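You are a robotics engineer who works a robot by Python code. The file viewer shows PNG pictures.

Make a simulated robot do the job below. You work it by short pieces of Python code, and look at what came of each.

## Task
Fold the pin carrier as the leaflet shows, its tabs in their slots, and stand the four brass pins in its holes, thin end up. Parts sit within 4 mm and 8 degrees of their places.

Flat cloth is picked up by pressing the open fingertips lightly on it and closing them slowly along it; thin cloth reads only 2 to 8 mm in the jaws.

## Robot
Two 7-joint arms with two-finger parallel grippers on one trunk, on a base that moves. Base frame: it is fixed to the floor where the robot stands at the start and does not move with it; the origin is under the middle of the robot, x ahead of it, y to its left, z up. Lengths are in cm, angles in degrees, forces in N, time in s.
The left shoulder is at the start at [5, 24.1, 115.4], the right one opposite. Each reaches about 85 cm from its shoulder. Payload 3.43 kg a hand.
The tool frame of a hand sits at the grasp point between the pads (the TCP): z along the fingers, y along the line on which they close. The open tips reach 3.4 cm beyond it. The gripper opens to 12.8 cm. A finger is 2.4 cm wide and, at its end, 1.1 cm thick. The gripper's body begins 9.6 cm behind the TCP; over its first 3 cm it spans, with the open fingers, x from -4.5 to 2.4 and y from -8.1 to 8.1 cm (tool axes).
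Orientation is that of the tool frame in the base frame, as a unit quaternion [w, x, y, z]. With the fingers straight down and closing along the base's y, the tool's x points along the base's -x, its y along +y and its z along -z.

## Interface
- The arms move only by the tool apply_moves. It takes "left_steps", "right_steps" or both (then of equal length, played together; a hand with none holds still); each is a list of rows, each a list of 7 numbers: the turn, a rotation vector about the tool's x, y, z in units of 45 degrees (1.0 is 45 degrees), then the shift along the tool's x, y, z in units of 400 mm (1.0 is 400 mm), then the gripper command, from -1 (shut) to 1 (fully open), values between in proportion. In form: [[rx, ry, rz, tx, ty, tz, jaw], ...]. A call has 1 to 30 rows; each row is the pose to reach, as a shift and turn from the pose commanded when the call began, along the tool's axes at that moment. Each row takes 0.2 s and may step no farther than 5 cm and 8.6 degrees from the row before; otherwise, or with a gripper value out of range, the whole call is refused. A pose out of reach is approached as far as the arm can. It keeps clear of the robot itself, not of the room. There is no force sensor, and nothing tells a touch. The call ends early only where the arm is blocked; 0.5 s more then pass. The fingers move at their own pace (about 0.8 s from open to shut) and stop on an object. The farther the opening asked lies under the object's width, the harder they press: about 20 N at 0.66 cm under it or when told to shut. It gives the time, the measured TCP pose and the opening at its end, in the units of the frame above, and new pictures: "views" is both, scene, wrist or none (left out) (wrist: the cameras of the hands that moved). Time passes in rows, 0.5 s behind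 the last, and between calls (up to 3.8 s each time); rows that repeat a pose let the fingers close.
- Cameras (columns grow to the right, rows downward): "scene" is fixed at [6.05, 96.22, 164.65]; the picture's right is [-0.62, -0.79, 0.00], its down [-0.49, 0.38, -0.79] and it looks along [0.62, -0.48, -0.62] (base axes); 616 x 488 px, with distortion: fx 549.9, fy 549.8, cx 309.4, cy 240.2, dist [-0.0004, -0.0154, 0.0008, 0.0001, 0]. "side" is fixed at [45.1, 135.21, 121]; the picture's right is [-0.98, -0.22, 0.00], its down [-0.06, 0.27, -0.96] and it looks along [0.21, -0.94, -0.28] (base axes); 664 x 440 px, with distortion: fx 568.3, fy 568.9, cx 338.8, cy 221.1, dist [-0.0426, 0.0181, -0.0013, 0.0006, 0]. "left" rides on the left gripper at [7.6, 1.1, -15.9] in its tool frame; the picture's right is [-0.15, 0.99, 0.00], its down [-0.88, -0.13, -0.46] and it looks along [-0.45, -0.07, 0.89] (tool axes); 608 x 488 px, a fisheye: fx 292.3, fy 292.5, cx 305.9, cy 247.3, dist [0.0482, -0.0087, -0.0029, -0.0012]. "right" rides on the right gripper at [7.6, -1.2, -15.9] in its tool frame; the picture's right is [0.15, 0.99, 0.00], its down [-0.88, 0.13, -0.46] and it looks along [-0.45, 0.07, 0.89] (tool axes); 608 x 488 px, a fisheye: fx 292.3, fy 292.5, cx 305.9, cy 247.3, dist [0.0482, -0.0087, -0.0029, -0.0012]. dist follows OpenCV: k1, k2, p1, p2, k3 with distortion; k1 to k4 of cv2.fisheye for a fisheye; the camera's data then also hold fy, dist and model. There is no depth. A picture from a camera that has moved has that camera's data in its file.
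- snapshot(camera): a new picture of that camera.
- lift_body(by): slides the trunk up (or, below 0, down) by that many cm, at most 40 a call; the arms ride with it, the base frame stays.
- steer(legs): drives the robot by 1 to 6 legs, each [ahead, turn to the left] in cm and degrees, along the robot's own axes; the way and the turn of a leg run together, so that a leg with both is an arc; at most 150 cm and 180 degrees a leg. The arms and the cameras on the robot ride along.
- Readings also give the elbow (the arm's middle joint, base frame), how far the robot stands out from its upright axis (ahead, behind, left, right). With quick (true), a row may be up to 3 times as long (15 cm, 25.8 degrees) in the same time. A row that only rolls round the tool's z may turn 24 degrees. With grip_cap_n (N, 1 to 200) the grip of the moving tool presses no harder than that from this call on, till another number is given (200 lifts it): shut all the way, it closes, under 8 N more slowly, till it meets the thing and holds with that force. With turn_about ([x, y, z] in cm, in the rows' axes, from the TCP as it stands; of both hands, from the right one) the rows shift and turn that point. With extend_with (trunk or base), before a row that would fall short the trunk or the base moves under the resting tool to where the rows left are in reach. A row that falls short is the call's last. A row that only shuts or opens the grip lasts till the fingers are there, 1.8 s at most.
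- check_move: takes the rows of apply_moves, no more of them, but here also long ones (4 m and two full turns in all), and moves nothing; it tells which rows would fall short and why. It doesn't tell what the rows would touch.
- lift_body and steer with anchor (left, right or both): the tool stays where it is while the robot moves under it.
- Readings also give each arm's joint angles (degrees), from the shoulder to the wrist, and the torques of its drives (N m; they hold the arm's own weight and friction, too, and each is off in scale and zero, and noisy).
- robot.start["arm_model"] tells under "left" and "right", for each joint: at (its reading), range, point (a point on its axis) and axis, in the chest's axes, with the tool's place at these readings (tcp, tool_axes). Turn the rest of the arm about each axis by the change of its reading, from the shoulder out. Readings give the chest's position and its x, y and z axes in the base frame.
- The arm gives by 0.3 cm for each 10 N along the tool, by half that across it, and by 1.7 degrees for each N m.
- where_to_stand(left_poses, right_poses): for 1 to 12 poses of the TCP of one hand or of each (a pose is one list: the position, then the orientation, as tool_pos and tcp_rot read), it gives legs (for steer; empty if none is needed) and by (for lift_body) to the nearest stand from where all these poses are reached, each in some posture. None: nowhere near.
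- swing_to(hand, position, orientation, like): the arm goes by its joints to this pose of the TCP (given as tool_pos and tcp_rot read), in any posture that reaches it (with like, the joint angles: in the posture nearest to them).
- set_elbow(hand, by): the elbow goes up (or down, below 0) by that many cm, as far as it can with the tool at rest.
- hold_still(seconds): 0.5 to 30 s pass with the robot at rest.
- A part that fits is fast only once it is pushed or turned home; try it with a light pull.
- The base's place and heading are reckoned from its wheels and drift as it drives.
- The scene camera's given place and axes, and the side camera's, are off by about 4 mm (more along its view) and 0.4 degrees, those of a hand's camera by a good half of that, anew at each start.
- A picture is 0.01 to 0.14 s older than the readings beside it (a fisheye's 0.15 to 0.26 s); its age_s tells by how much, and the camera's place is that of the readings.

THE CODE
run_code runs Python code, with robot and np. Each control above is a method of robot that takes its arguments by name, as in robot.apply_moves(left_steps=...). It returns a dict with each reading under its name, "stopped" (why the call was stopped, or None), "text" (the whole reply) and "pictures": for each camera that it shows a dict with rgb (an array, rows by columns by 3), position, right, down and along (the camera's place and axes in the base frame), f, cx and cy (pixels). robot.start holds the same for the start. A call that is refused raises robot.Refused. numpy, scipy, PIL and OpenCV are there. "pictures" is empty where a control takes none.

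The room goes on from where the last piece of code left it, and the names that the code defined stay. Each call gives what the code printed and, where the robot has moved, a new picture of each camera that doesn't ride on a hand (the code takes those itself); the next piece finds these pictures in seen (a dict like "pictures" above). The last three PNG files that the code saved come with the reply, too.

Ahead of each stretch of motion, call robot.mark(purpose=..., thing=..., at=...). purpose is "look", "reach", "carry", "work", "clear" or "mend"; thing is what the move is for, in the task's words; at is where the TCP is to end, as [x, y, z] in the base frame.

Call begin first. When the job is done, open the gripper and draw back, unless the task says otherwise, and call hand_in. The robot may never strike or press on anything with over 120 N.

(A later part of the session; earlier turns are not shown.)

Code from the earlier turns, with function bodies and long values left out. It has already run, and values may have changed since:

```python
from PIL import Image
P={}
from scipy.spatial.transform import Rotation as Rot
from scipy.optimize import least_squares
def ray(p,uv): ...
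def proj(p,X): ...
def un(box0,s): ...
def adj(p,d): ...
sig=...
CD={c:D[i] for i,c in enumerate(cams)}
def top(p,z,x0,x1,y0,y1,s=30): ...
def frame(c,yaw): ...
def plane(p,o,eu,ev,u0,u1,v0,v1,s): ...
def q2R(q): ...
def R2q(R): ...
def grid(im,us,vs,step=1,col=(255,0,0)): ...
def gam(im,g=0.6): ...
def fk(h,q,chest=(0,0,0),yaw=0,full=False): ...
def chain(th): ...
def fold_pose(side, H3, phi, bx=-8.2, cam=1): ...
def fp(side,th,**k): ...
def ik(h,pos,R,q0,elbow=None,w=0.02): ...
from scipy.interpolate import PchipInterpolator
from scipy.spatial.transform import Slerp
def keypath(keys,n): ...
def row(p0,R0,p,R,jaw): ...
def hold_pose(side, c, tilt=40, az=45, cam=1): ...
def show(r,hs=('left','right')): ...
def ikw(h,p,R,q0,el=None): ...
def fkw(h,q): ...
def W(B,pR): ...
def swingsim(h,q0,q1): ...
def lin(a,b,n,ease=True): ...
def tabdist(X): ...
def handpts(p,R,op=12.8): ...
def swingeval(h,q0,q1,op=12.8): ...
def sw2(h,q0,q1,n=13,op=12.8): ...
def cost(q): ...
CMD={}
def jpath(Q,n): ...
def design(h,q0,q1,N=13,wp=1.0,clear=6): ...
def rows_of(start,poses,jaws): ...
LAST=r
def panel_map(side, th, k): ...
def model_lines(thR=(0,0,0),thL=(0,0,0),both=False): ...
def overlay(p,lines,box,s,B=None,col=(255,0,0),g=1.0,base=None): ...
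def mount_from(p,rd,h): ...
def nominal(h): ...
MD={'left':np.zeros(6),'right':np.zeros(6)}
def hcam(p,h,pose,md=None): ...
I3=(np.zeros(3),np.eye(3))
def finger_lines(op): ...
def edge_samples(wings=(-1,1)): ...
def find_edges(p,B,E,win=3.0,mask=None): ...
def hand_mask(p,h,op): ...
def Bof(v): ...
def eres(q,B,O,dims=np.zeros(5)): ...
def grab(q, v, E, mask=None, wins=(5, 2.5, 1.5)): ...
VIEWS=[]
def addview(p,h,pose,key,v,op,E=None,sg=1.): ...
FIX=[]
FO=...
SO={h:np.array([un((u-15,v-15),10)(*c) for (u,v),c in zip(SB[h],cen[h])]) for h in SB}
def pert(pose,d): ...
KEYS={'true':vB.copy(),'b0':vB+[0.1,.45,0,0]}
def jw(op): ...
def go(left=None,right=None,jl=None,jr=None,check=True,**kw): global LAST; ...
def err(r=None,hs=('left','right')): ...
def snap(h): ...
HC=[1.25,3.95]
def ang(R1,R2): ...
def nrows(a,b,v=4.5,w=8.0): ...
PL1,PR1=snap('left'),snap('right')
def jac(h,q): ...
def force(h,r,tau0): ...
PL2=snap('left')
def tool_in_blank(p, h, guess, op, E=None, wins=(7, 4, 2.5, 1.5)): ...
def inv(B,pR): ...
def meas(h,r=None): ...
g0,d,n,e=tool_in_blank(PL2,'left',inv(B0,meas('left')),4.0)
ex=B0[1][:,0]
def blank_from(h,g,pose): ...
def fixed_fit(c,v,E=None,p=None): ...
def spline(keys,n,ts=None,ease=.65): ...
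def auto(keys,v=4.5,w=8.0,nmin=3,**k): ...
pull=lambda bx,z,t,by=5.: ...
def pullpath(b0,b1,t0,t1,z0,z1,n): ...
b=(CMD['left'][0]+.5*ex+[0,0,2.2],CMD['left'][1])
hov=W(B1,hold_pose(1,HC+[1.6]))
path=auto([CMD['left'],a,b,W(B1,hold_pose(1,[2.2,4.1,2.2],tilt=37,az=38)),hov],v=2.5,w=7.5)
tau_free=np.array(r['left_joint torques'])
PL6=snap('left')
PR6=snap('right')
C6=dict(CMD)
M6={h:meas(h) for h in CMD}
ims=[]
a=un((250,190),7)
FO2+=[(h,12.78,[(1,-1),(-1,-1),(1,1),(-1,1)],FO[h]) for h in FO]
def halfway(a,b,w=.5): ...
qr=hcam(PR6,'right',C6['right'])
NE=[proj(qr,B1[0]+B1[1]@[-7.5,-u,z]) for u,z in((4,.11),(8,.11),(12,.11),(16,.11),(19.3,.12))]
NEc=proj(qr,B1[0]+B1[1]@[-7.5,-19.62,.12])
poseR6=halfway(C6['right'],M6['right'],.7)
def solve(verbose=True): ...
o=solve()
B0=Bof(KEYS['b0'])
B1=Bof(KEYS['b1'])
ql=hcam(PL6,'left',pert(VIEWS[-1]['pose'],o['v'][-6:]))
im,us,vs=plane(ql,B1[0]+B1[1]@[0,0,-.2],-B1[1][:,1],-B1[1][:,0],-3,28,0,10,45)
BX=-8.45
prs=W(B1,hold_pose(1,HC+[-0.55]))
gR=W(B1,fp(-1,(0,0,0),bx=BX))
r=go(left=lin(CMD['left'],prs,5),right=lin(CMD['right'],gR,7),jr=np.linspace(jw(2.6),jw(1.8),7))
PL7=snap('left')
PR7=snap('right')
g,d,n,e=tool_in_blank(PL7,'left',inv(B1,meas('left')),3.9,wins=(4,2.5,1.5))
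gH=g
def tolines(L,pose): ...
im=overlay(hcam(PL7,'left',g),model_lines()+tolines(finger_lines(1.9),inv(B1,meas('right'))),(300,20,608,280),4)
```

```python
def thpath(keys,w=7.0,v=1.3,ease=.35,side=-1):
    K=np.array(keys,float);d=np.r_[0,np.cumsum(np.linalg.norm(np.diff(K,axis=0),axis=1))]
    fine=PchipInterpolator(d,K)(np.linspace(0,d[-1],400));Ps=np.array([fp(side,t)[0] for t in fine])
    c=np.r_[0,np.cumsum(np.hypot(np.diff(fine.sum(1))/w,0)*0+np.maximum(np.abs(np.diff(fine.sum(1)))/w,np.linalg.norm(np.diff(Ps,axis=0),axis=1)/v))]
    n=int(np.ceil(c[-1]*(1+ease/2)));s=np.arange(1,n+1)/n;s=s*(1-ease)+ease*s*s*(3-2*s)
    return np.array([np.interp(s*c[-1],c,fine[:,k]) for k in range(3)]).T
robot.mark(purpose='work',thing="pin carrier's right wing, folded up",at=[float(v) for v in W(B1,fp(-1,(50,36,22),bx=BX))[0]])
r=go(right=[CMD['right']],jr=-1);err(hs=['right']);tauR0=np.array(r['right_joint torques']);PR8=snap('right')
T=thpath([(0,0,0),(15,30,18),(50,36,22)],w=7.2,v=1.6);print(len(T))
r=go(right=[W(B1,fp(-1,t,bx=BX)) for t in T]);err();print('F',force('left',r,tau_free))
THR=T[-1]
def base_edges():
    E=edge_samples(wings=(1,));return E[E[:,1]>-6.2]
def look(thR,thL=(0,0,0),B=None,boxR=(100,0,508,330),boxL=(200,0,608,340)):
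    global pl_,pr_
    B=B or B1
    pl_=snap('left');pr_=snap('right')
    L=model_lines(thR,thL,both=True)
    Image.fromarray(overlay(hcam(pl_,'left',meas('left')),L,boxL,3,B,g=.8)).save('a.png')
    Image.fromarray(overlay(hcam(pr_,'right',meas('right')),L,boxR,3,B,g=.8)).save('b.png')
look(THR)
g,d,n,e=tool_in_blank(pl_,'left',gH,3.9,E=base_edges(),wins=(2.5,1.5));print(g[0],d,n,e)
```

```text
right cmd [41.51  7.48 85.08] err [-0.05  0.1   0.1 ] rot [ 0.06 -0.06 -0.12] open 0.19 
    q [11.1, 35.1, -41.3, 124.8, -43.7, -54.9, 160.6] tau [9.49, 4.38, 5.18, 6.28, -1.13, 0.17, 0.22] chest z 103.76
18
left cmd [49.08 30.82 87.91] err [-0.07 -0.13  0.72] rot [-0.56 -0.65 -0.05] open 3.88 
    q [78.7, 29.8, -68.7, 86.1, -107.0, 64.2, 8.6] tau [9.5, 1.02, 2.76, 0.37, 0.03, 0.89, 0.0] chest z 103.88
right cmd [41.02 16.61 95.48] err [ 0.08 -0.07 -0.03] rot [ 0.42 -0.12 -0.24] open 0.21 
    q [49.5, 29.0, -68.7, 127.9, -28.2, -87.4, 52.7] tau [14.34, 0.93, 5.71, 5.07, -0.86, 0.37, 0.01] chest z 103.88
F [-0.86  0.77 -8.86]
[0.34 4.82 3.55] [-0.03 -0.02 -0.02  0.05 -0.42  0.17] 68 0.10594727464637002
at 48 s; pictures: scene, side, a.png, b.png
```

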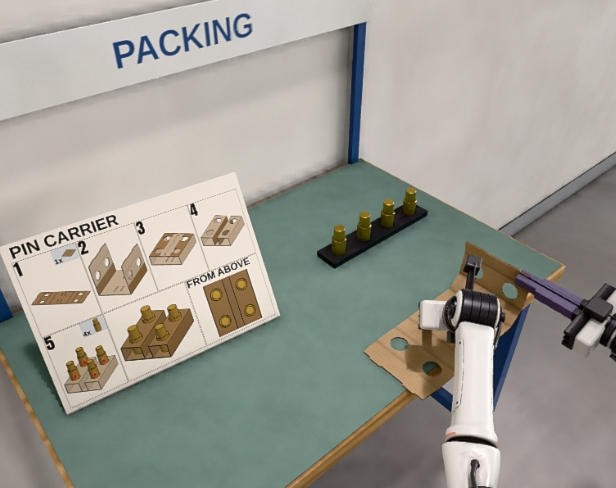

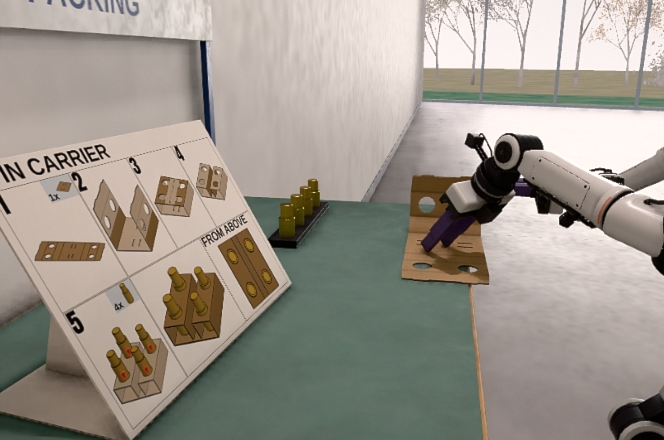

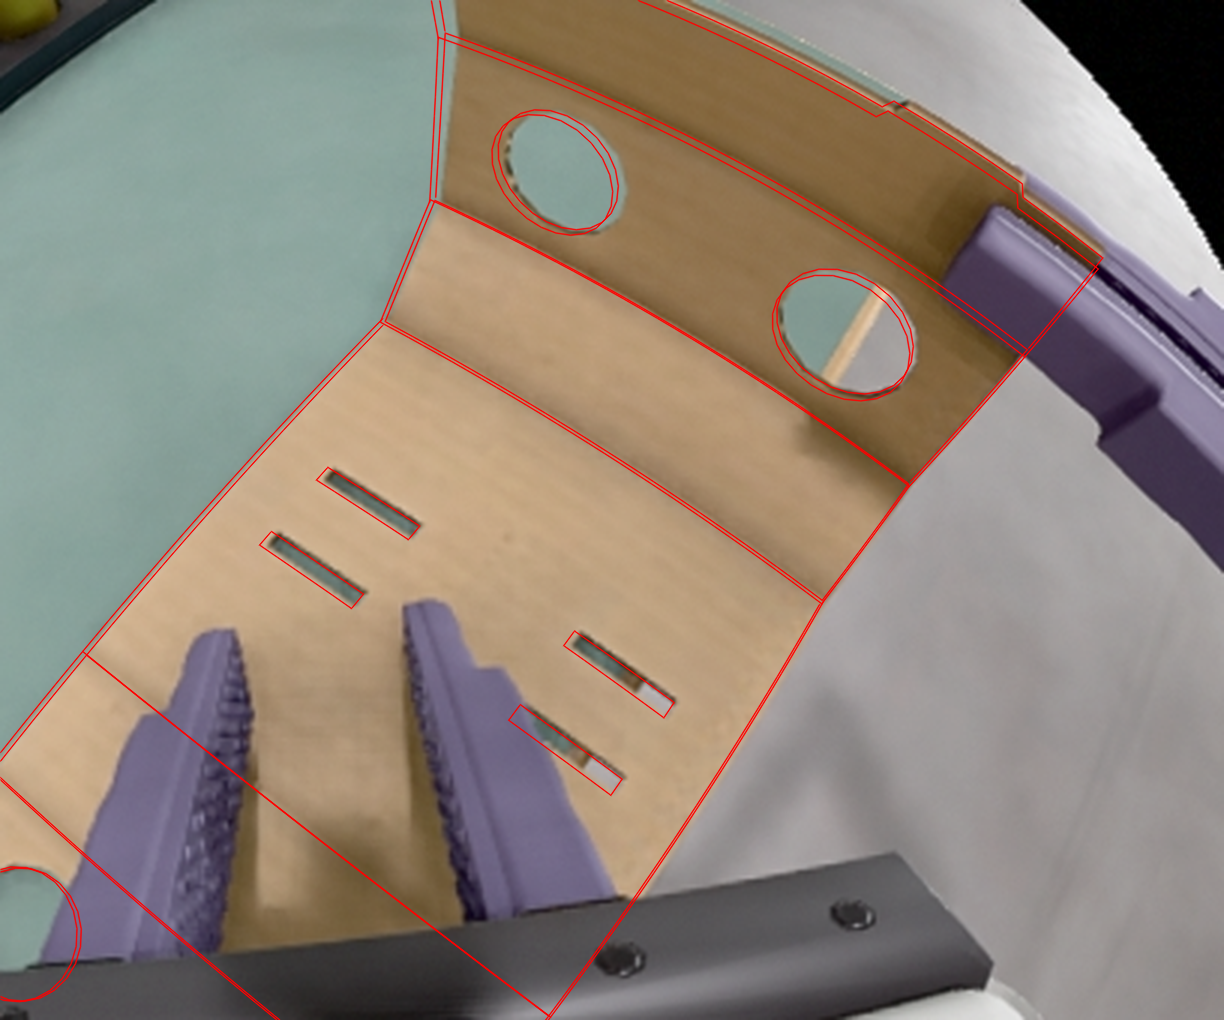

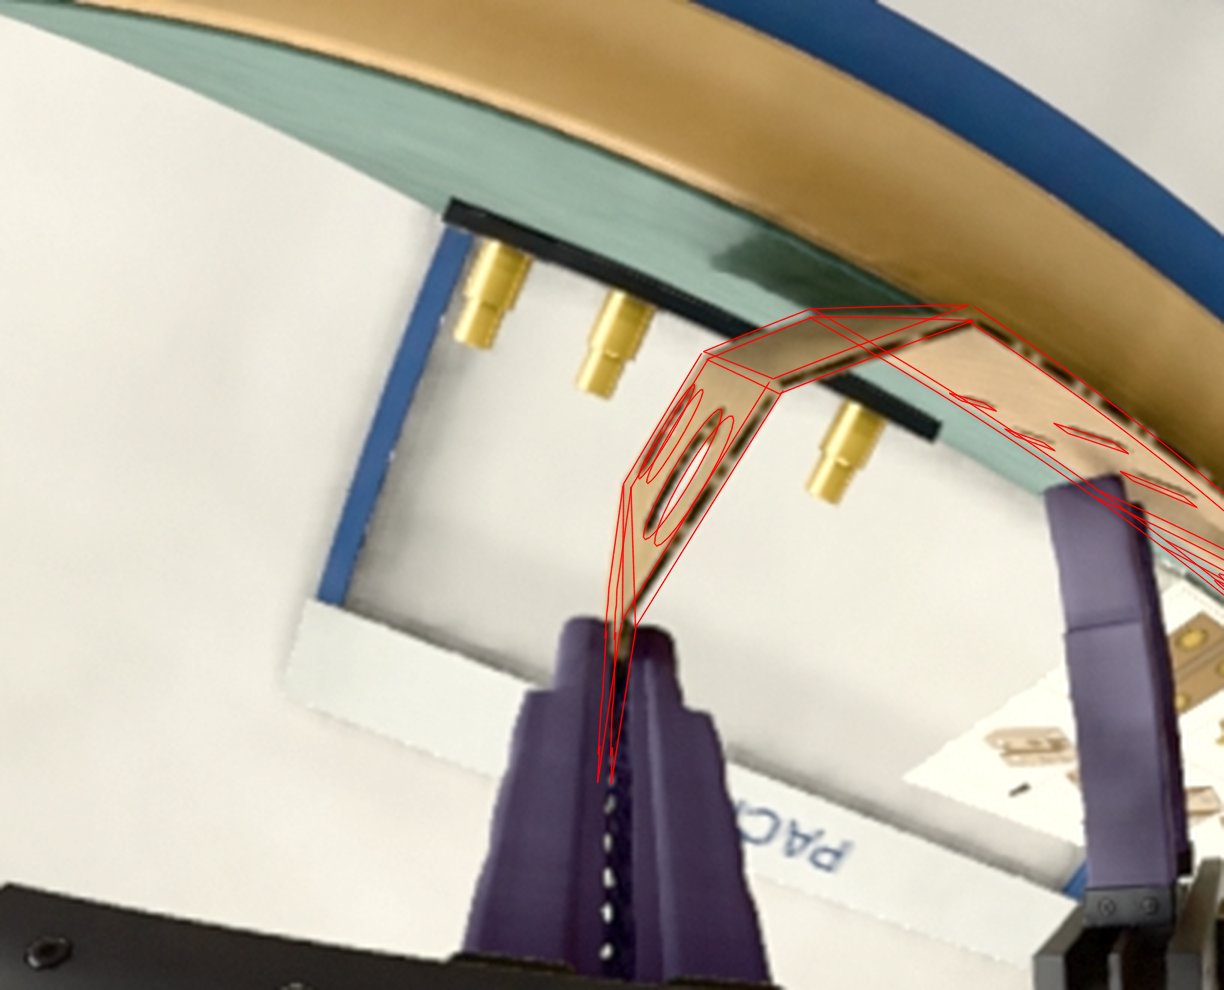

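```python
T1=thpath([(50,36,22),(91,40,30),(78,76,75),(62,104,104)],w=7.4,v=1.6,ease=.25)
T2=thpath([(62,104,104),(82,87,101),(100,71,99),(90,82,98)],w=7,v=.7,ease=.3)
T=np.vstack([T1,T2]);print(len(T1),len(T2));print(np.array([np.r_[t,chain(t)[3]] for t in T]).round(1)[::2])
robot.mark(purpose='work',thing="pin carrier's right wing, folded in",at=[float(v) for v in W(B1,fp(-1,T[-1],bx=BX))[0]])
r=go(right=[W(B1,fp(-1,t,bx=BX)) for t in T1]);err(hs=['right'])
r=go(right=[W(B1,fp(-1,t,bx=BX)) for t in T2]);err();print('F',force('left',r,tau_free))
THR=T[-1]
look(THR,boxL=(250,60,550,330),boxR=(180,100,430,320))
```

```text
25 6
[[ 54.9  36.   22.1   7.2  12.5]
 [ 65.2  36.3  22.7   4.9  12.4]
 [ 75.6  36.9  24.    2.5  11.7]
 [ 85.5  38.1  26.3   0.3  10.6]
 [ 90.9  41.1  31.8  -1.1   9.2]
 [ 88.8  48.   41.2  -1.4   7.8]
 [ 86.2  55.7  50.8  -1.4   6.4]
 [ 83.2  63.5  60.4  -1.1   5. ]
 [ 79.9  71.5  69.9  -0.6   3.8]
 [ 76.3  79.6  79.    0.2   2.7]
 [ 71.9  87.9  87.9   1.2   1.8]
 [ 67.   96.2  96.4   2.2   1.2]
 [ 62.  104.  104.    3.2   0.7]
 [ 77.2  91.2 101.6   2.2   0.8]
 [ 95.1  75.4  99.8   0.9   0.7]
 [ 90.   82.   98.    1.3   0.6]]
right cmd [40.72 22.27 87.87] err [ 0.02  0.09 -0.04] rot [0.08 0.   0.11] open 0.21 
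    q [89.1, 12.4, -121.1, 115.0, -7.4, -104.5, -61.2] tau [18.18, 0.81, 6.57, 2.58, -0.77, -0.67, 0.05] chest z 103.71
left cmd [49.08 30.82 87.91] err [-0.07 -0.14  0.73] rot [-0.54 -0.7  -0.19] open 3.88 
    q [79.0, 29.7, -68.6, 86.0, -106.7, 64.5, 8.6] tau [9.14, 1.49, 2.82, 0.77, -0.14, 0.69, 0.03] chest z 103.71
right cmd [40.61 24.26 87.78] err [ 0.05 -0.05 -0.08] rot [0.24 0.01 0.11] open 0.21 
    q [87.9, 9.2, -119.7, 112.1, -6.6, -105.0, -62.0] tau [18.7, -0.03, 6.71, 3.7, -1.31, -0.25, 0.13] chest z 103.71
F [-0.04  0.34 -8.8 ]
at 55 s; pictures: scene, side, a.png, b.png
```

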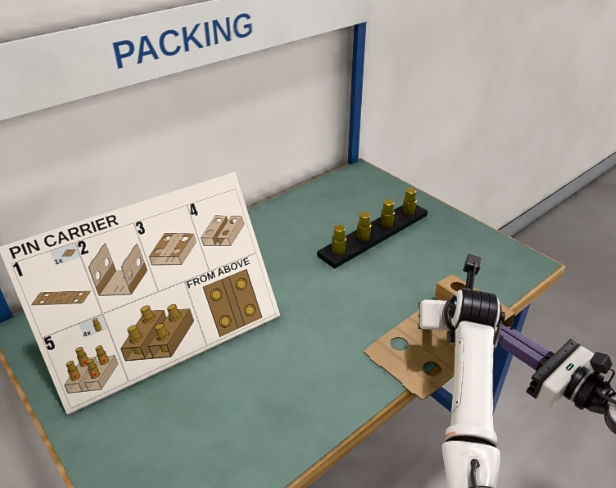

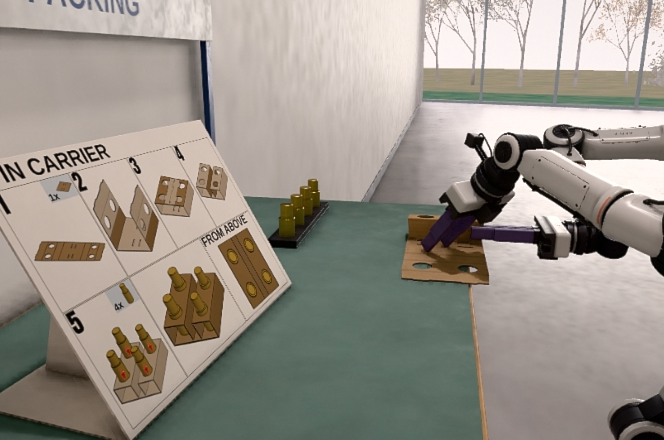

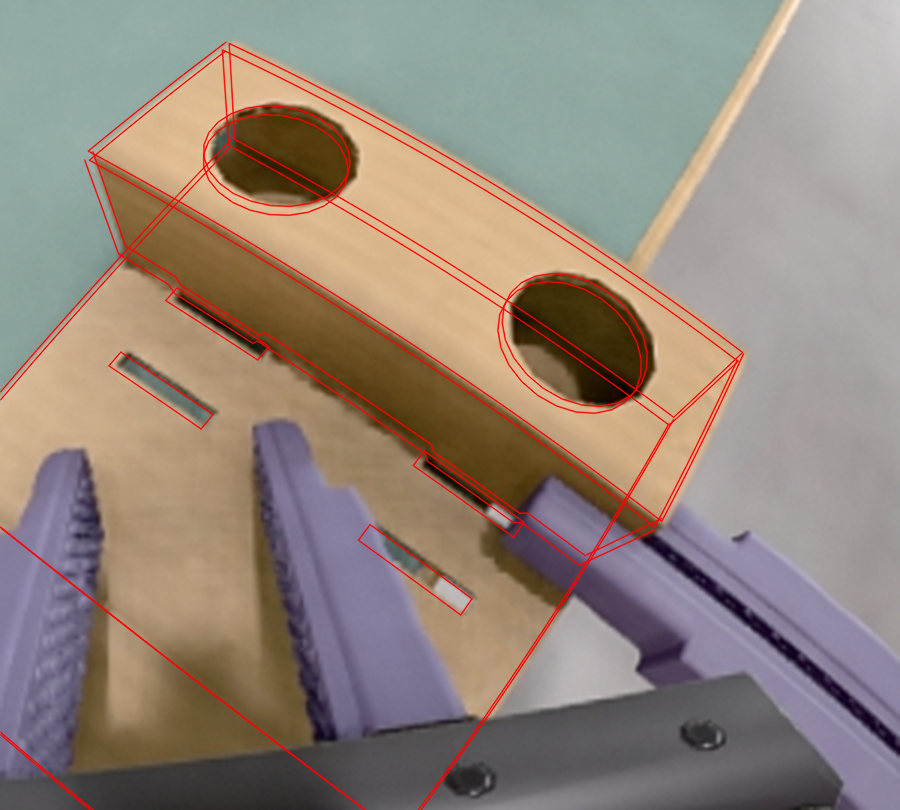

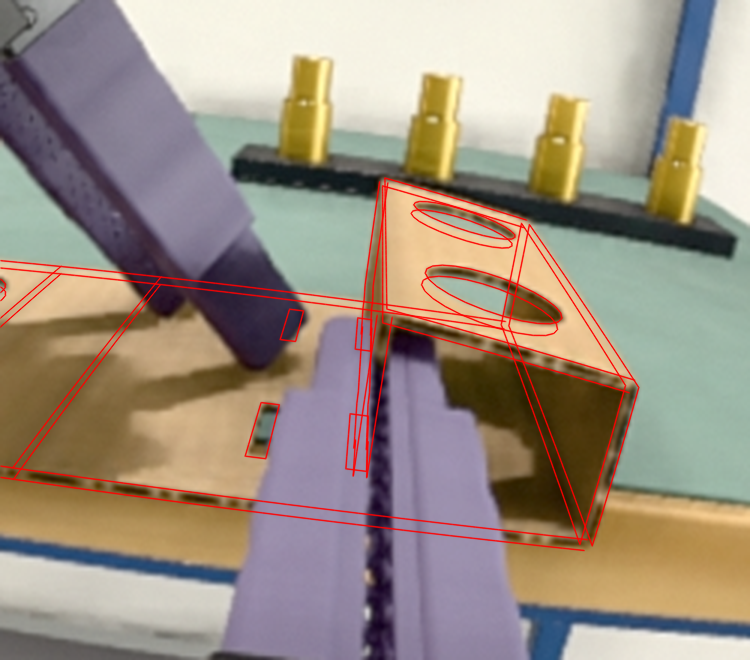

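```python
E=base_edges();E=E[(E[:,1]>0.3)]
g,d,n,e=tool_in_blank(pl_,'left',gH,3.9,E=E,wins=(2.5,1.5));print(g[0],d,n,e)
ql=hcam(pl_,'left',g)
a=overlay(ql,[],(280,120,460,270),7.5,g=.65)
Image.fromarray(a).save('a.png')
Image.fromarray(overlay(ql,model_lines(THR,both=False),(280,120,460,270),7.5,g=.65)).save('b.png')
im,us,vs=plane(ql,[0,0,.15],[-1,0,0],[0,1,0],-8.5,8.5,-4,2.5,80)
Image.fromarray(grid(gam(im,.6),us,vs)).save('c.png')
print(ql['position'])
```

```text
[0.29 4.79 3.51] [-0.08 -0.04 -0.06  0.41 -0.94  0.28] 37 0.09665224325348613
[-4.03  7.31 20.92]
at 55 s; pictures: a.png, b.png, c.png
```

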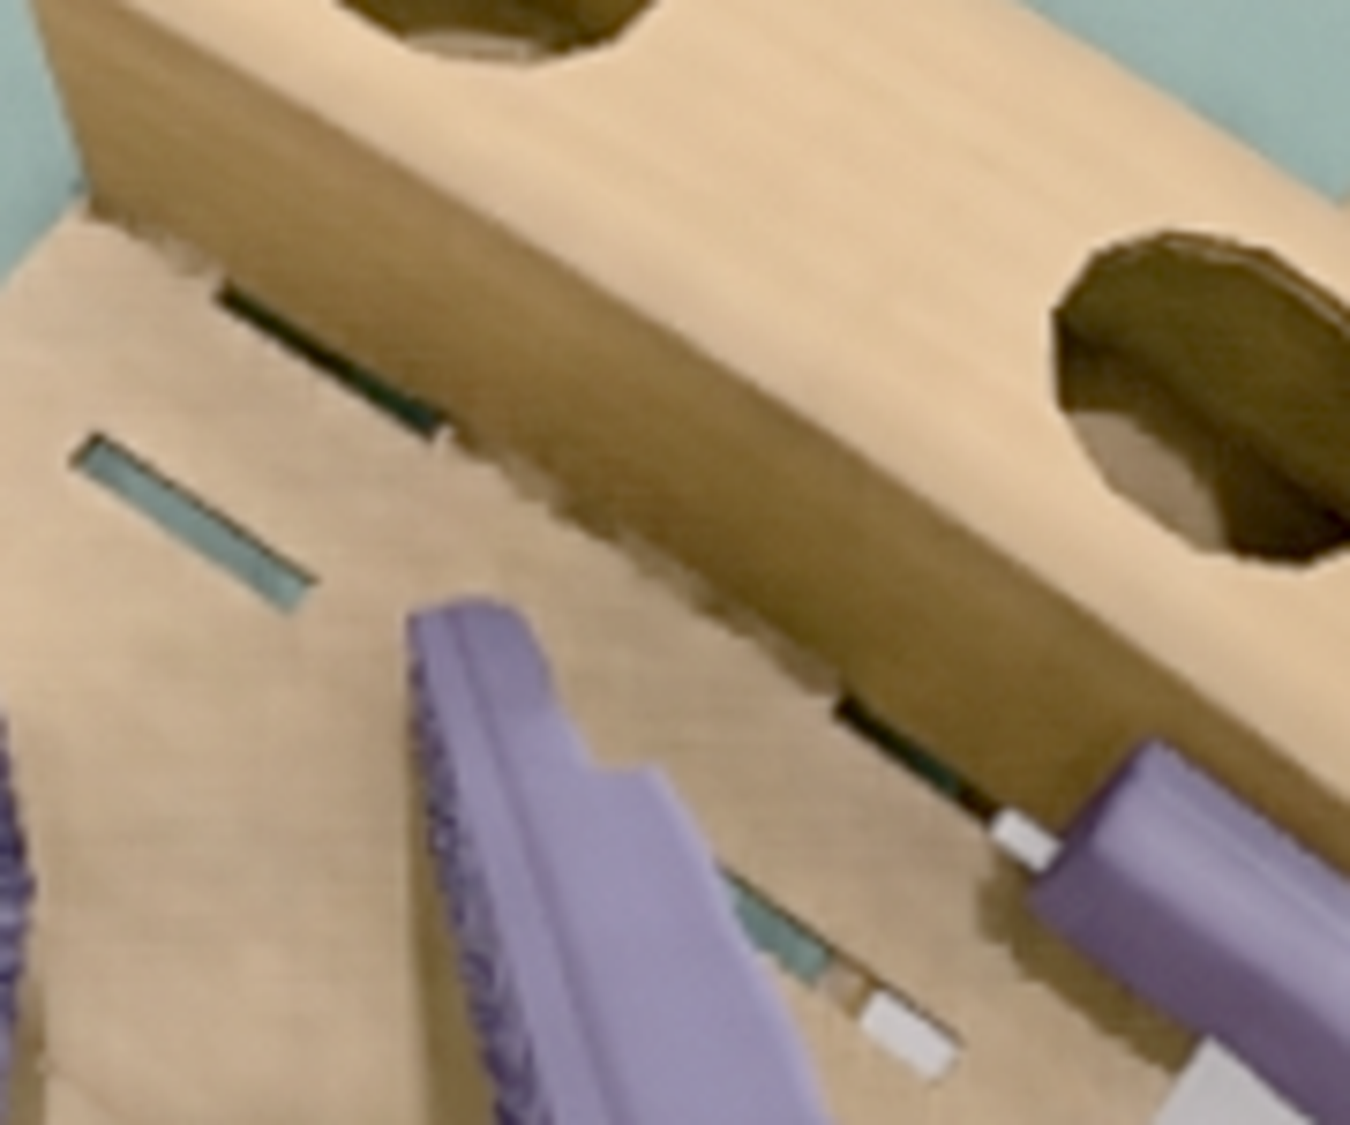

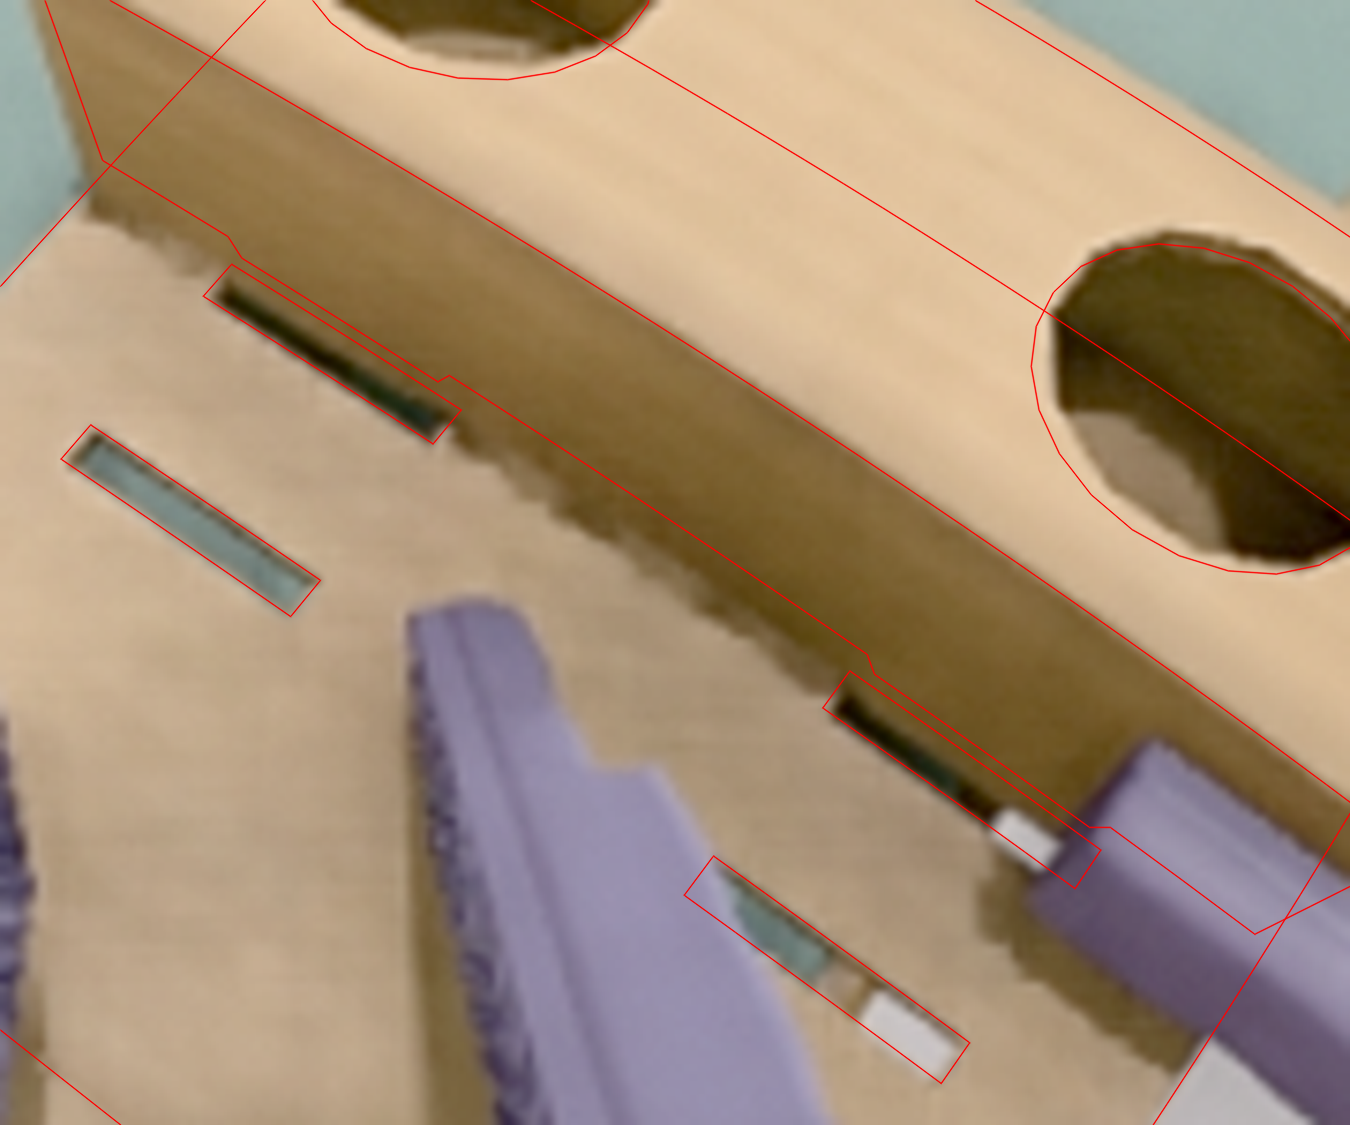

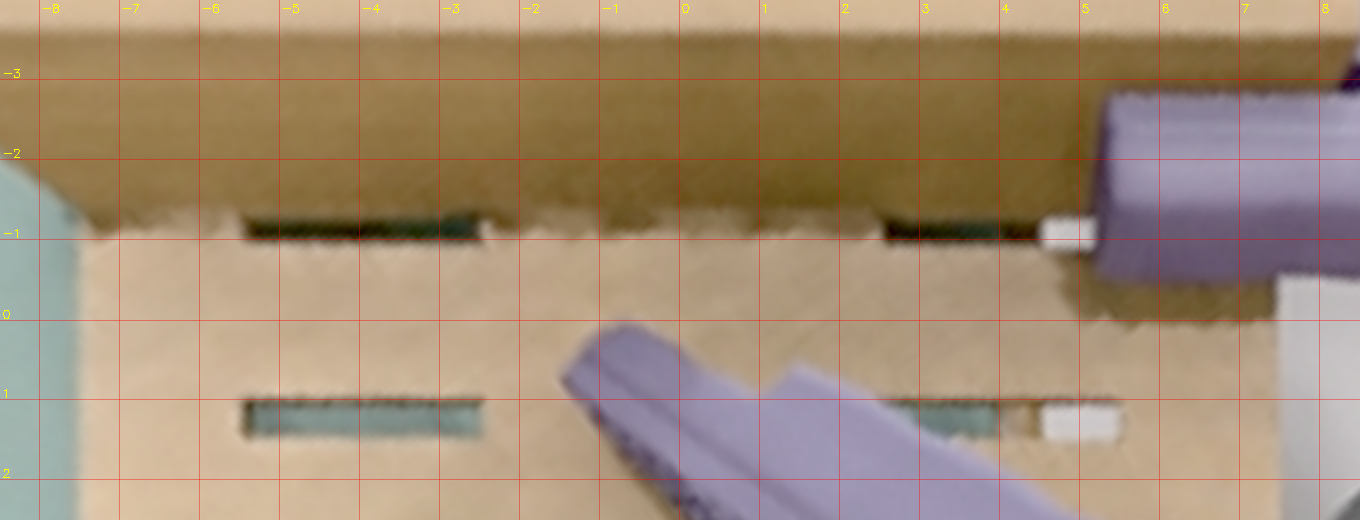

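```python
print(chain(THR)[2])
tauR1=np.array(LAST['right_joint torques'])
tg=W(B1,fold_pose(-1,np.array([1.23,3.85]),270,bx=BX))
robot.mark(purpose='work',thing="right wing's tabs into their slots",at=[float(v) for v in tg[0]])
r=go(right=lin(CMD['right'],tg,5));err();print('F',force('left',r,tau_free),force('right',r,tauR1))
THR=(90,90,90)
look(THR,boxL=(250,60,550,330),boxR=(180,100,430,320))
g,d,n,e=tool_in_blank(pl_,'left',gH,3.9,E=E,wins=(2.5,1.5));print(g[0],d,n,e)
ql=hcam(pl_,'left',g)
Image.fromarray(overlay(ql,[],(280,120,460,270),7.5,g=.65)).save('a.png')
im,us,vs=plane(ql,[0,0,.15],[-1,0,0],[0,1,0],-8.5,8.5,-4,2.5,80)
Image.fromarray(grid(gam(im,.6),us,vs)).save('c.png')
im,us,vs=plane(hcam(pr_,'right',meas('right')),B1[0]+B1[1]@[-7.5,0,0],-B1[1][:,1],-B1[1][:,2],-4,9,-6,1.5,100)
Image.fromarray(grid(gam(im,.7),us,vs)).save('b.png')
```

```text
[1.25 4.75]
left cmd [49.08 30.82 87.91] err [-0.07 -0.14  0.74] rot [-0.54 -0.7  -0.19] open 3.88 
    q [78.9, 29.7, -68.7, 86.0, -106.8, 64.4, 8.5] tau [9.17, 0.96, 2.91, 1.34, 0.07, 0.74, 0.02] chest z 103.72
right cmd [40.61 24.28 86.88] err [-0.06 -0.09  0.43] rot [ 0.41 -0.23  0.11] open 0.18 
    q [87.2, 9.0, -120.0, 111.4, -7.2, -105.0, -61.7] tau [12.07, -2.1, 3.99, 3.25, 0.31, 0.64, 0.16] chest z 103.72
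F [-1.42  0.07 -8.32] [ 0.77  0.38 -8.85]
[0.3  4.82 3.52] [-0.07 -0.02 -0.05  0.2  -0.85  0.18] 36 0.10140962128381861
at 56 s; pictures: scene, side, a.png, c.png, b.png
```

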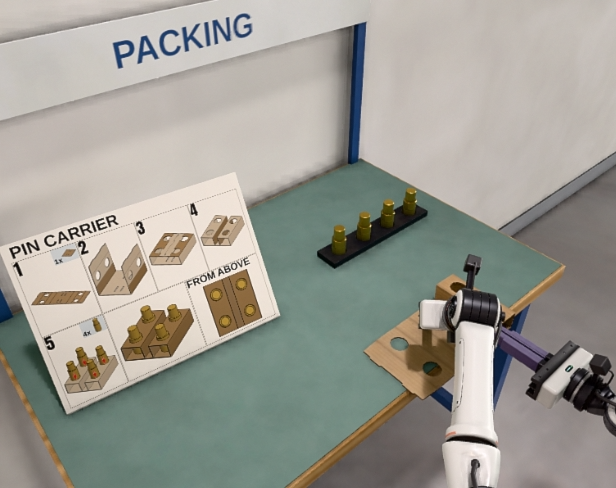

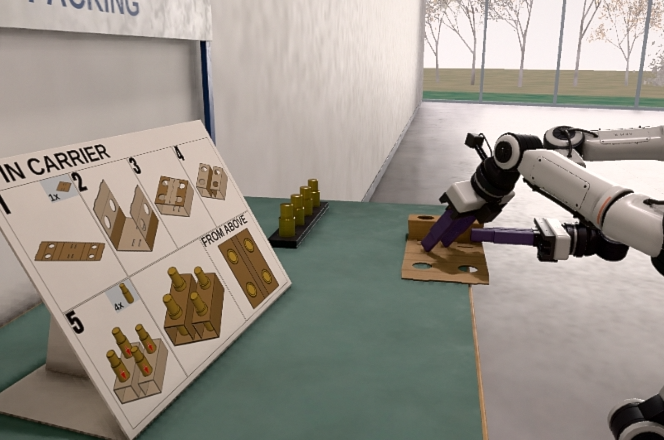

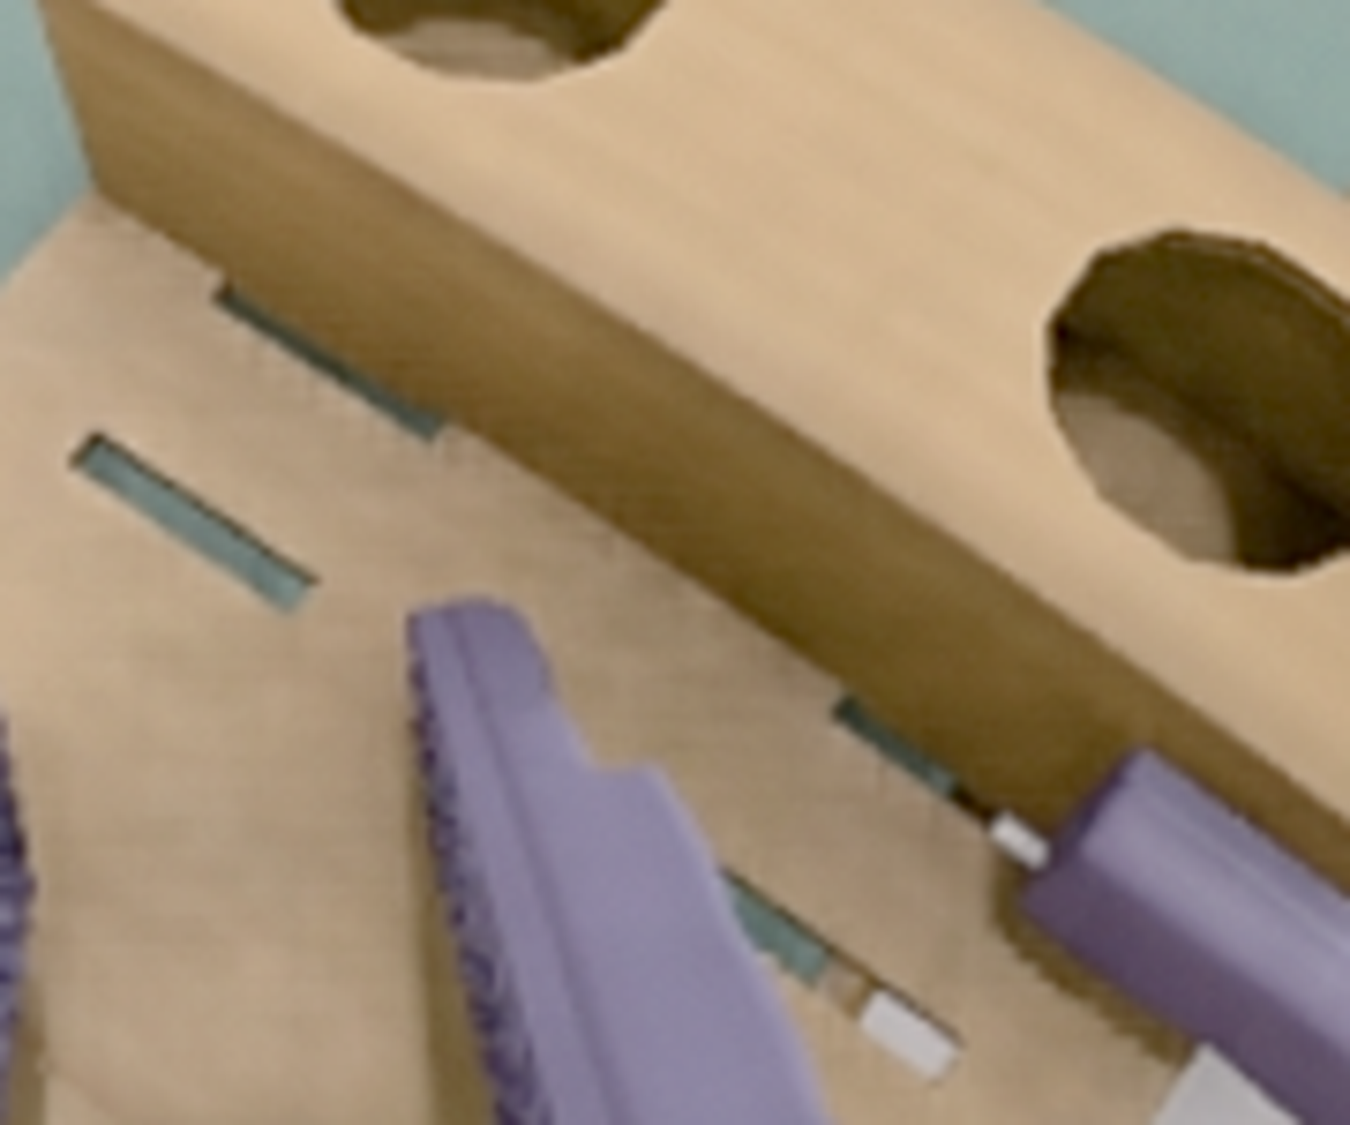

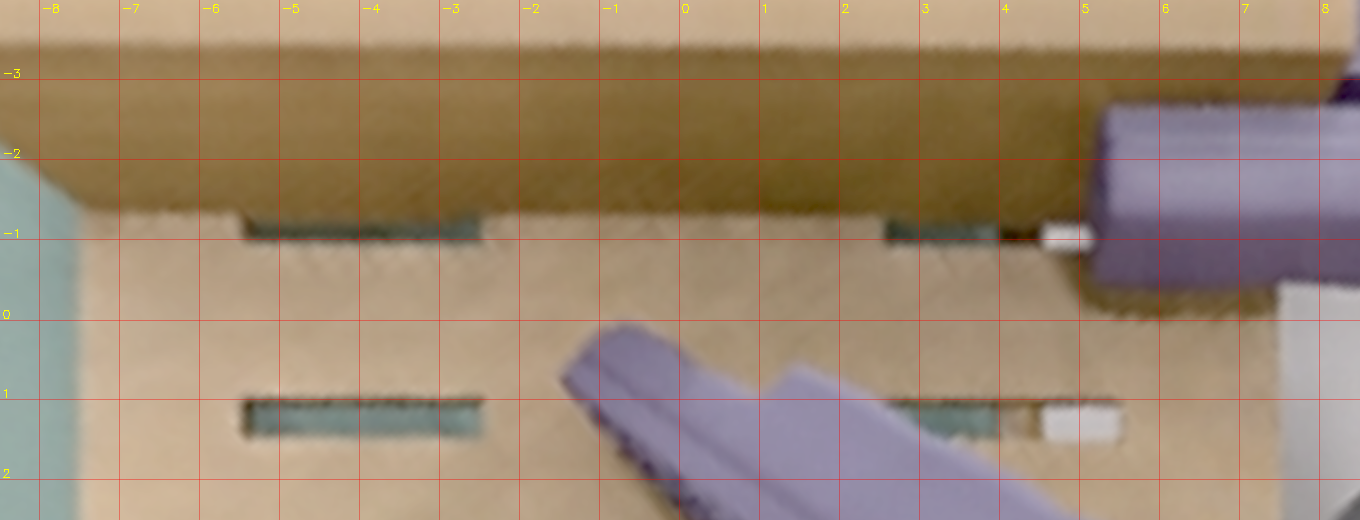

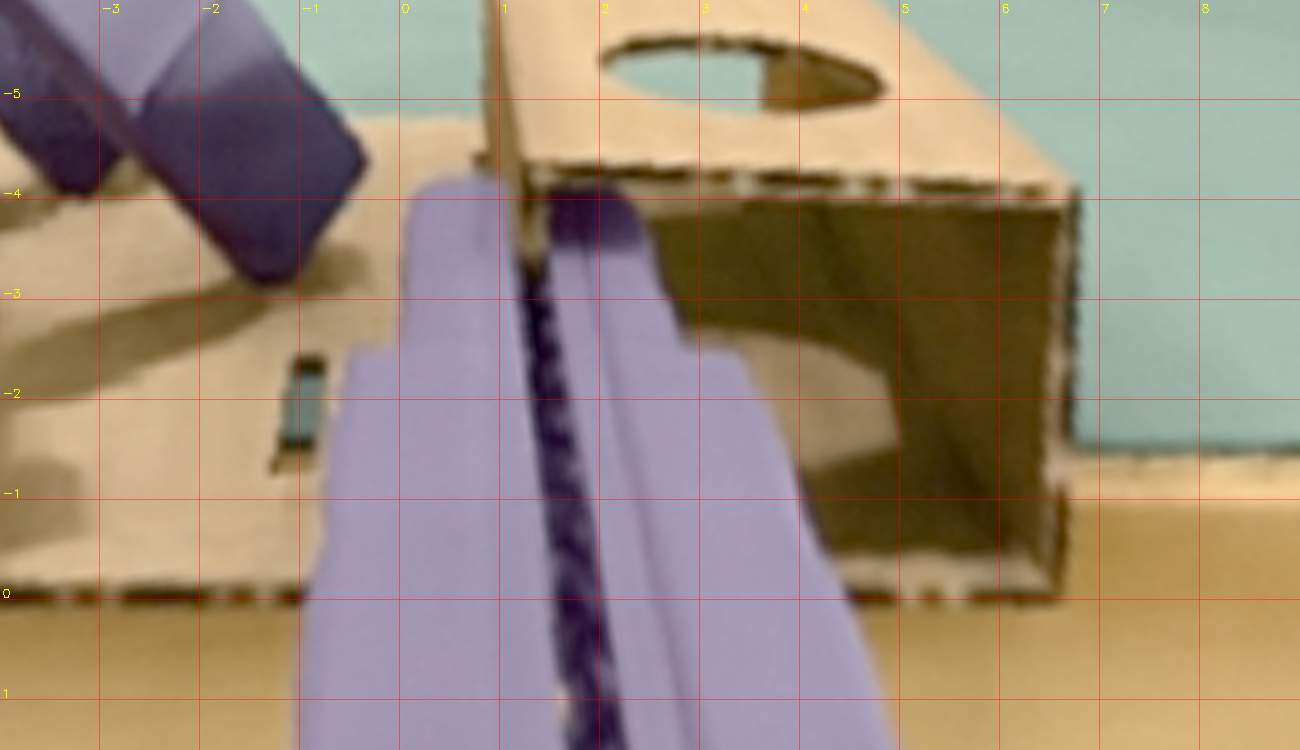

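```python
FP=lambda s,z,side=-1,phi=270,B=None,bx=None:W(B or B1,fold_pose(side,np.array([s,z]),phi,bx=BX if bx is None else bx))
pp=[FP(1.2,4.2),FP(1.1,4.25),FP(1.08,4.15),FP(1.08,4.0),FP(1.09,3.85),FP(1.1,3.75)]
robot.mark(purpose='work',thing="right wing's tabs into their slots",at=[float(v) for v in pp[-1][0]])
r=go(right=pp);err();print('F',force('left',r,tau_free),force('right',r,tauR1))
def tablook():
    global pl_,pr_
    pl_=snap('left');pr_=snap('right')
    g,d,n,e=tool_in_blank(pl_,'left',gH,3.9,E=E,wins=(2.5,1.5));print(g[0],d,n,e)
    ql=hcam(pl_,'left',g)
    Image.fromarray(overlay(ql,[],(280,120,460,270),7.5,g=.65)).save('a.png')
    im,us,vs=plane(ql,[0,0,.15],[-1,0,0],[0,1,0],-8.5,8.5,-4,2.5,80)
    Image.fromarray(grid(gam(im,.6),us,vs)).save('c.png')
    im,us,vs=plane(hcam(pr_,'right',meas('right')),B1[0]+B1[1]@[-7.5,0,0],-B1[1][:,1],-B1[1][:,2],-4,9,-6,1.5,100)
    Image.fromarray(grid(gam(im,.7),us,vs)).save('b.png')
tablook()
```

```text
left cmd [49.08 30.82 87.91] err [-0.07 -0.13  0.73] rot [-0.56 -0.65 -0.05] open 3.88 
    q [79.0, 29.7, -68.7, 86.0, -106.7, 64.4, 8.5] tau [9.22, 1.21, 2.93, 0.77, 0.0, 0.75, 0.02] chest z 103.72
right cmd [40.61 24.41 86.78] err [-0.2  -0.01  0.36] rot [-0.08 -0.    0.11] open 0.18 
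    q [87.0, 8.6, -120.1, 111.1, -7.1, -105.0, -62.0] tau [14.42, -1.95, 5.45, 3.1, -0.27, 0.47, 0.25] chest z 103.72
F [-0.71  0.37 -8.61] [ 1.65  1.07 -5.84]
[0.29 4.79 3.49] [-0.08 -0.05 -0.08  0.4  -1.04  0.28] 37 0.08831862059859408
at 58 s; pictures: scene, side, a.png, c.png, b.png
```

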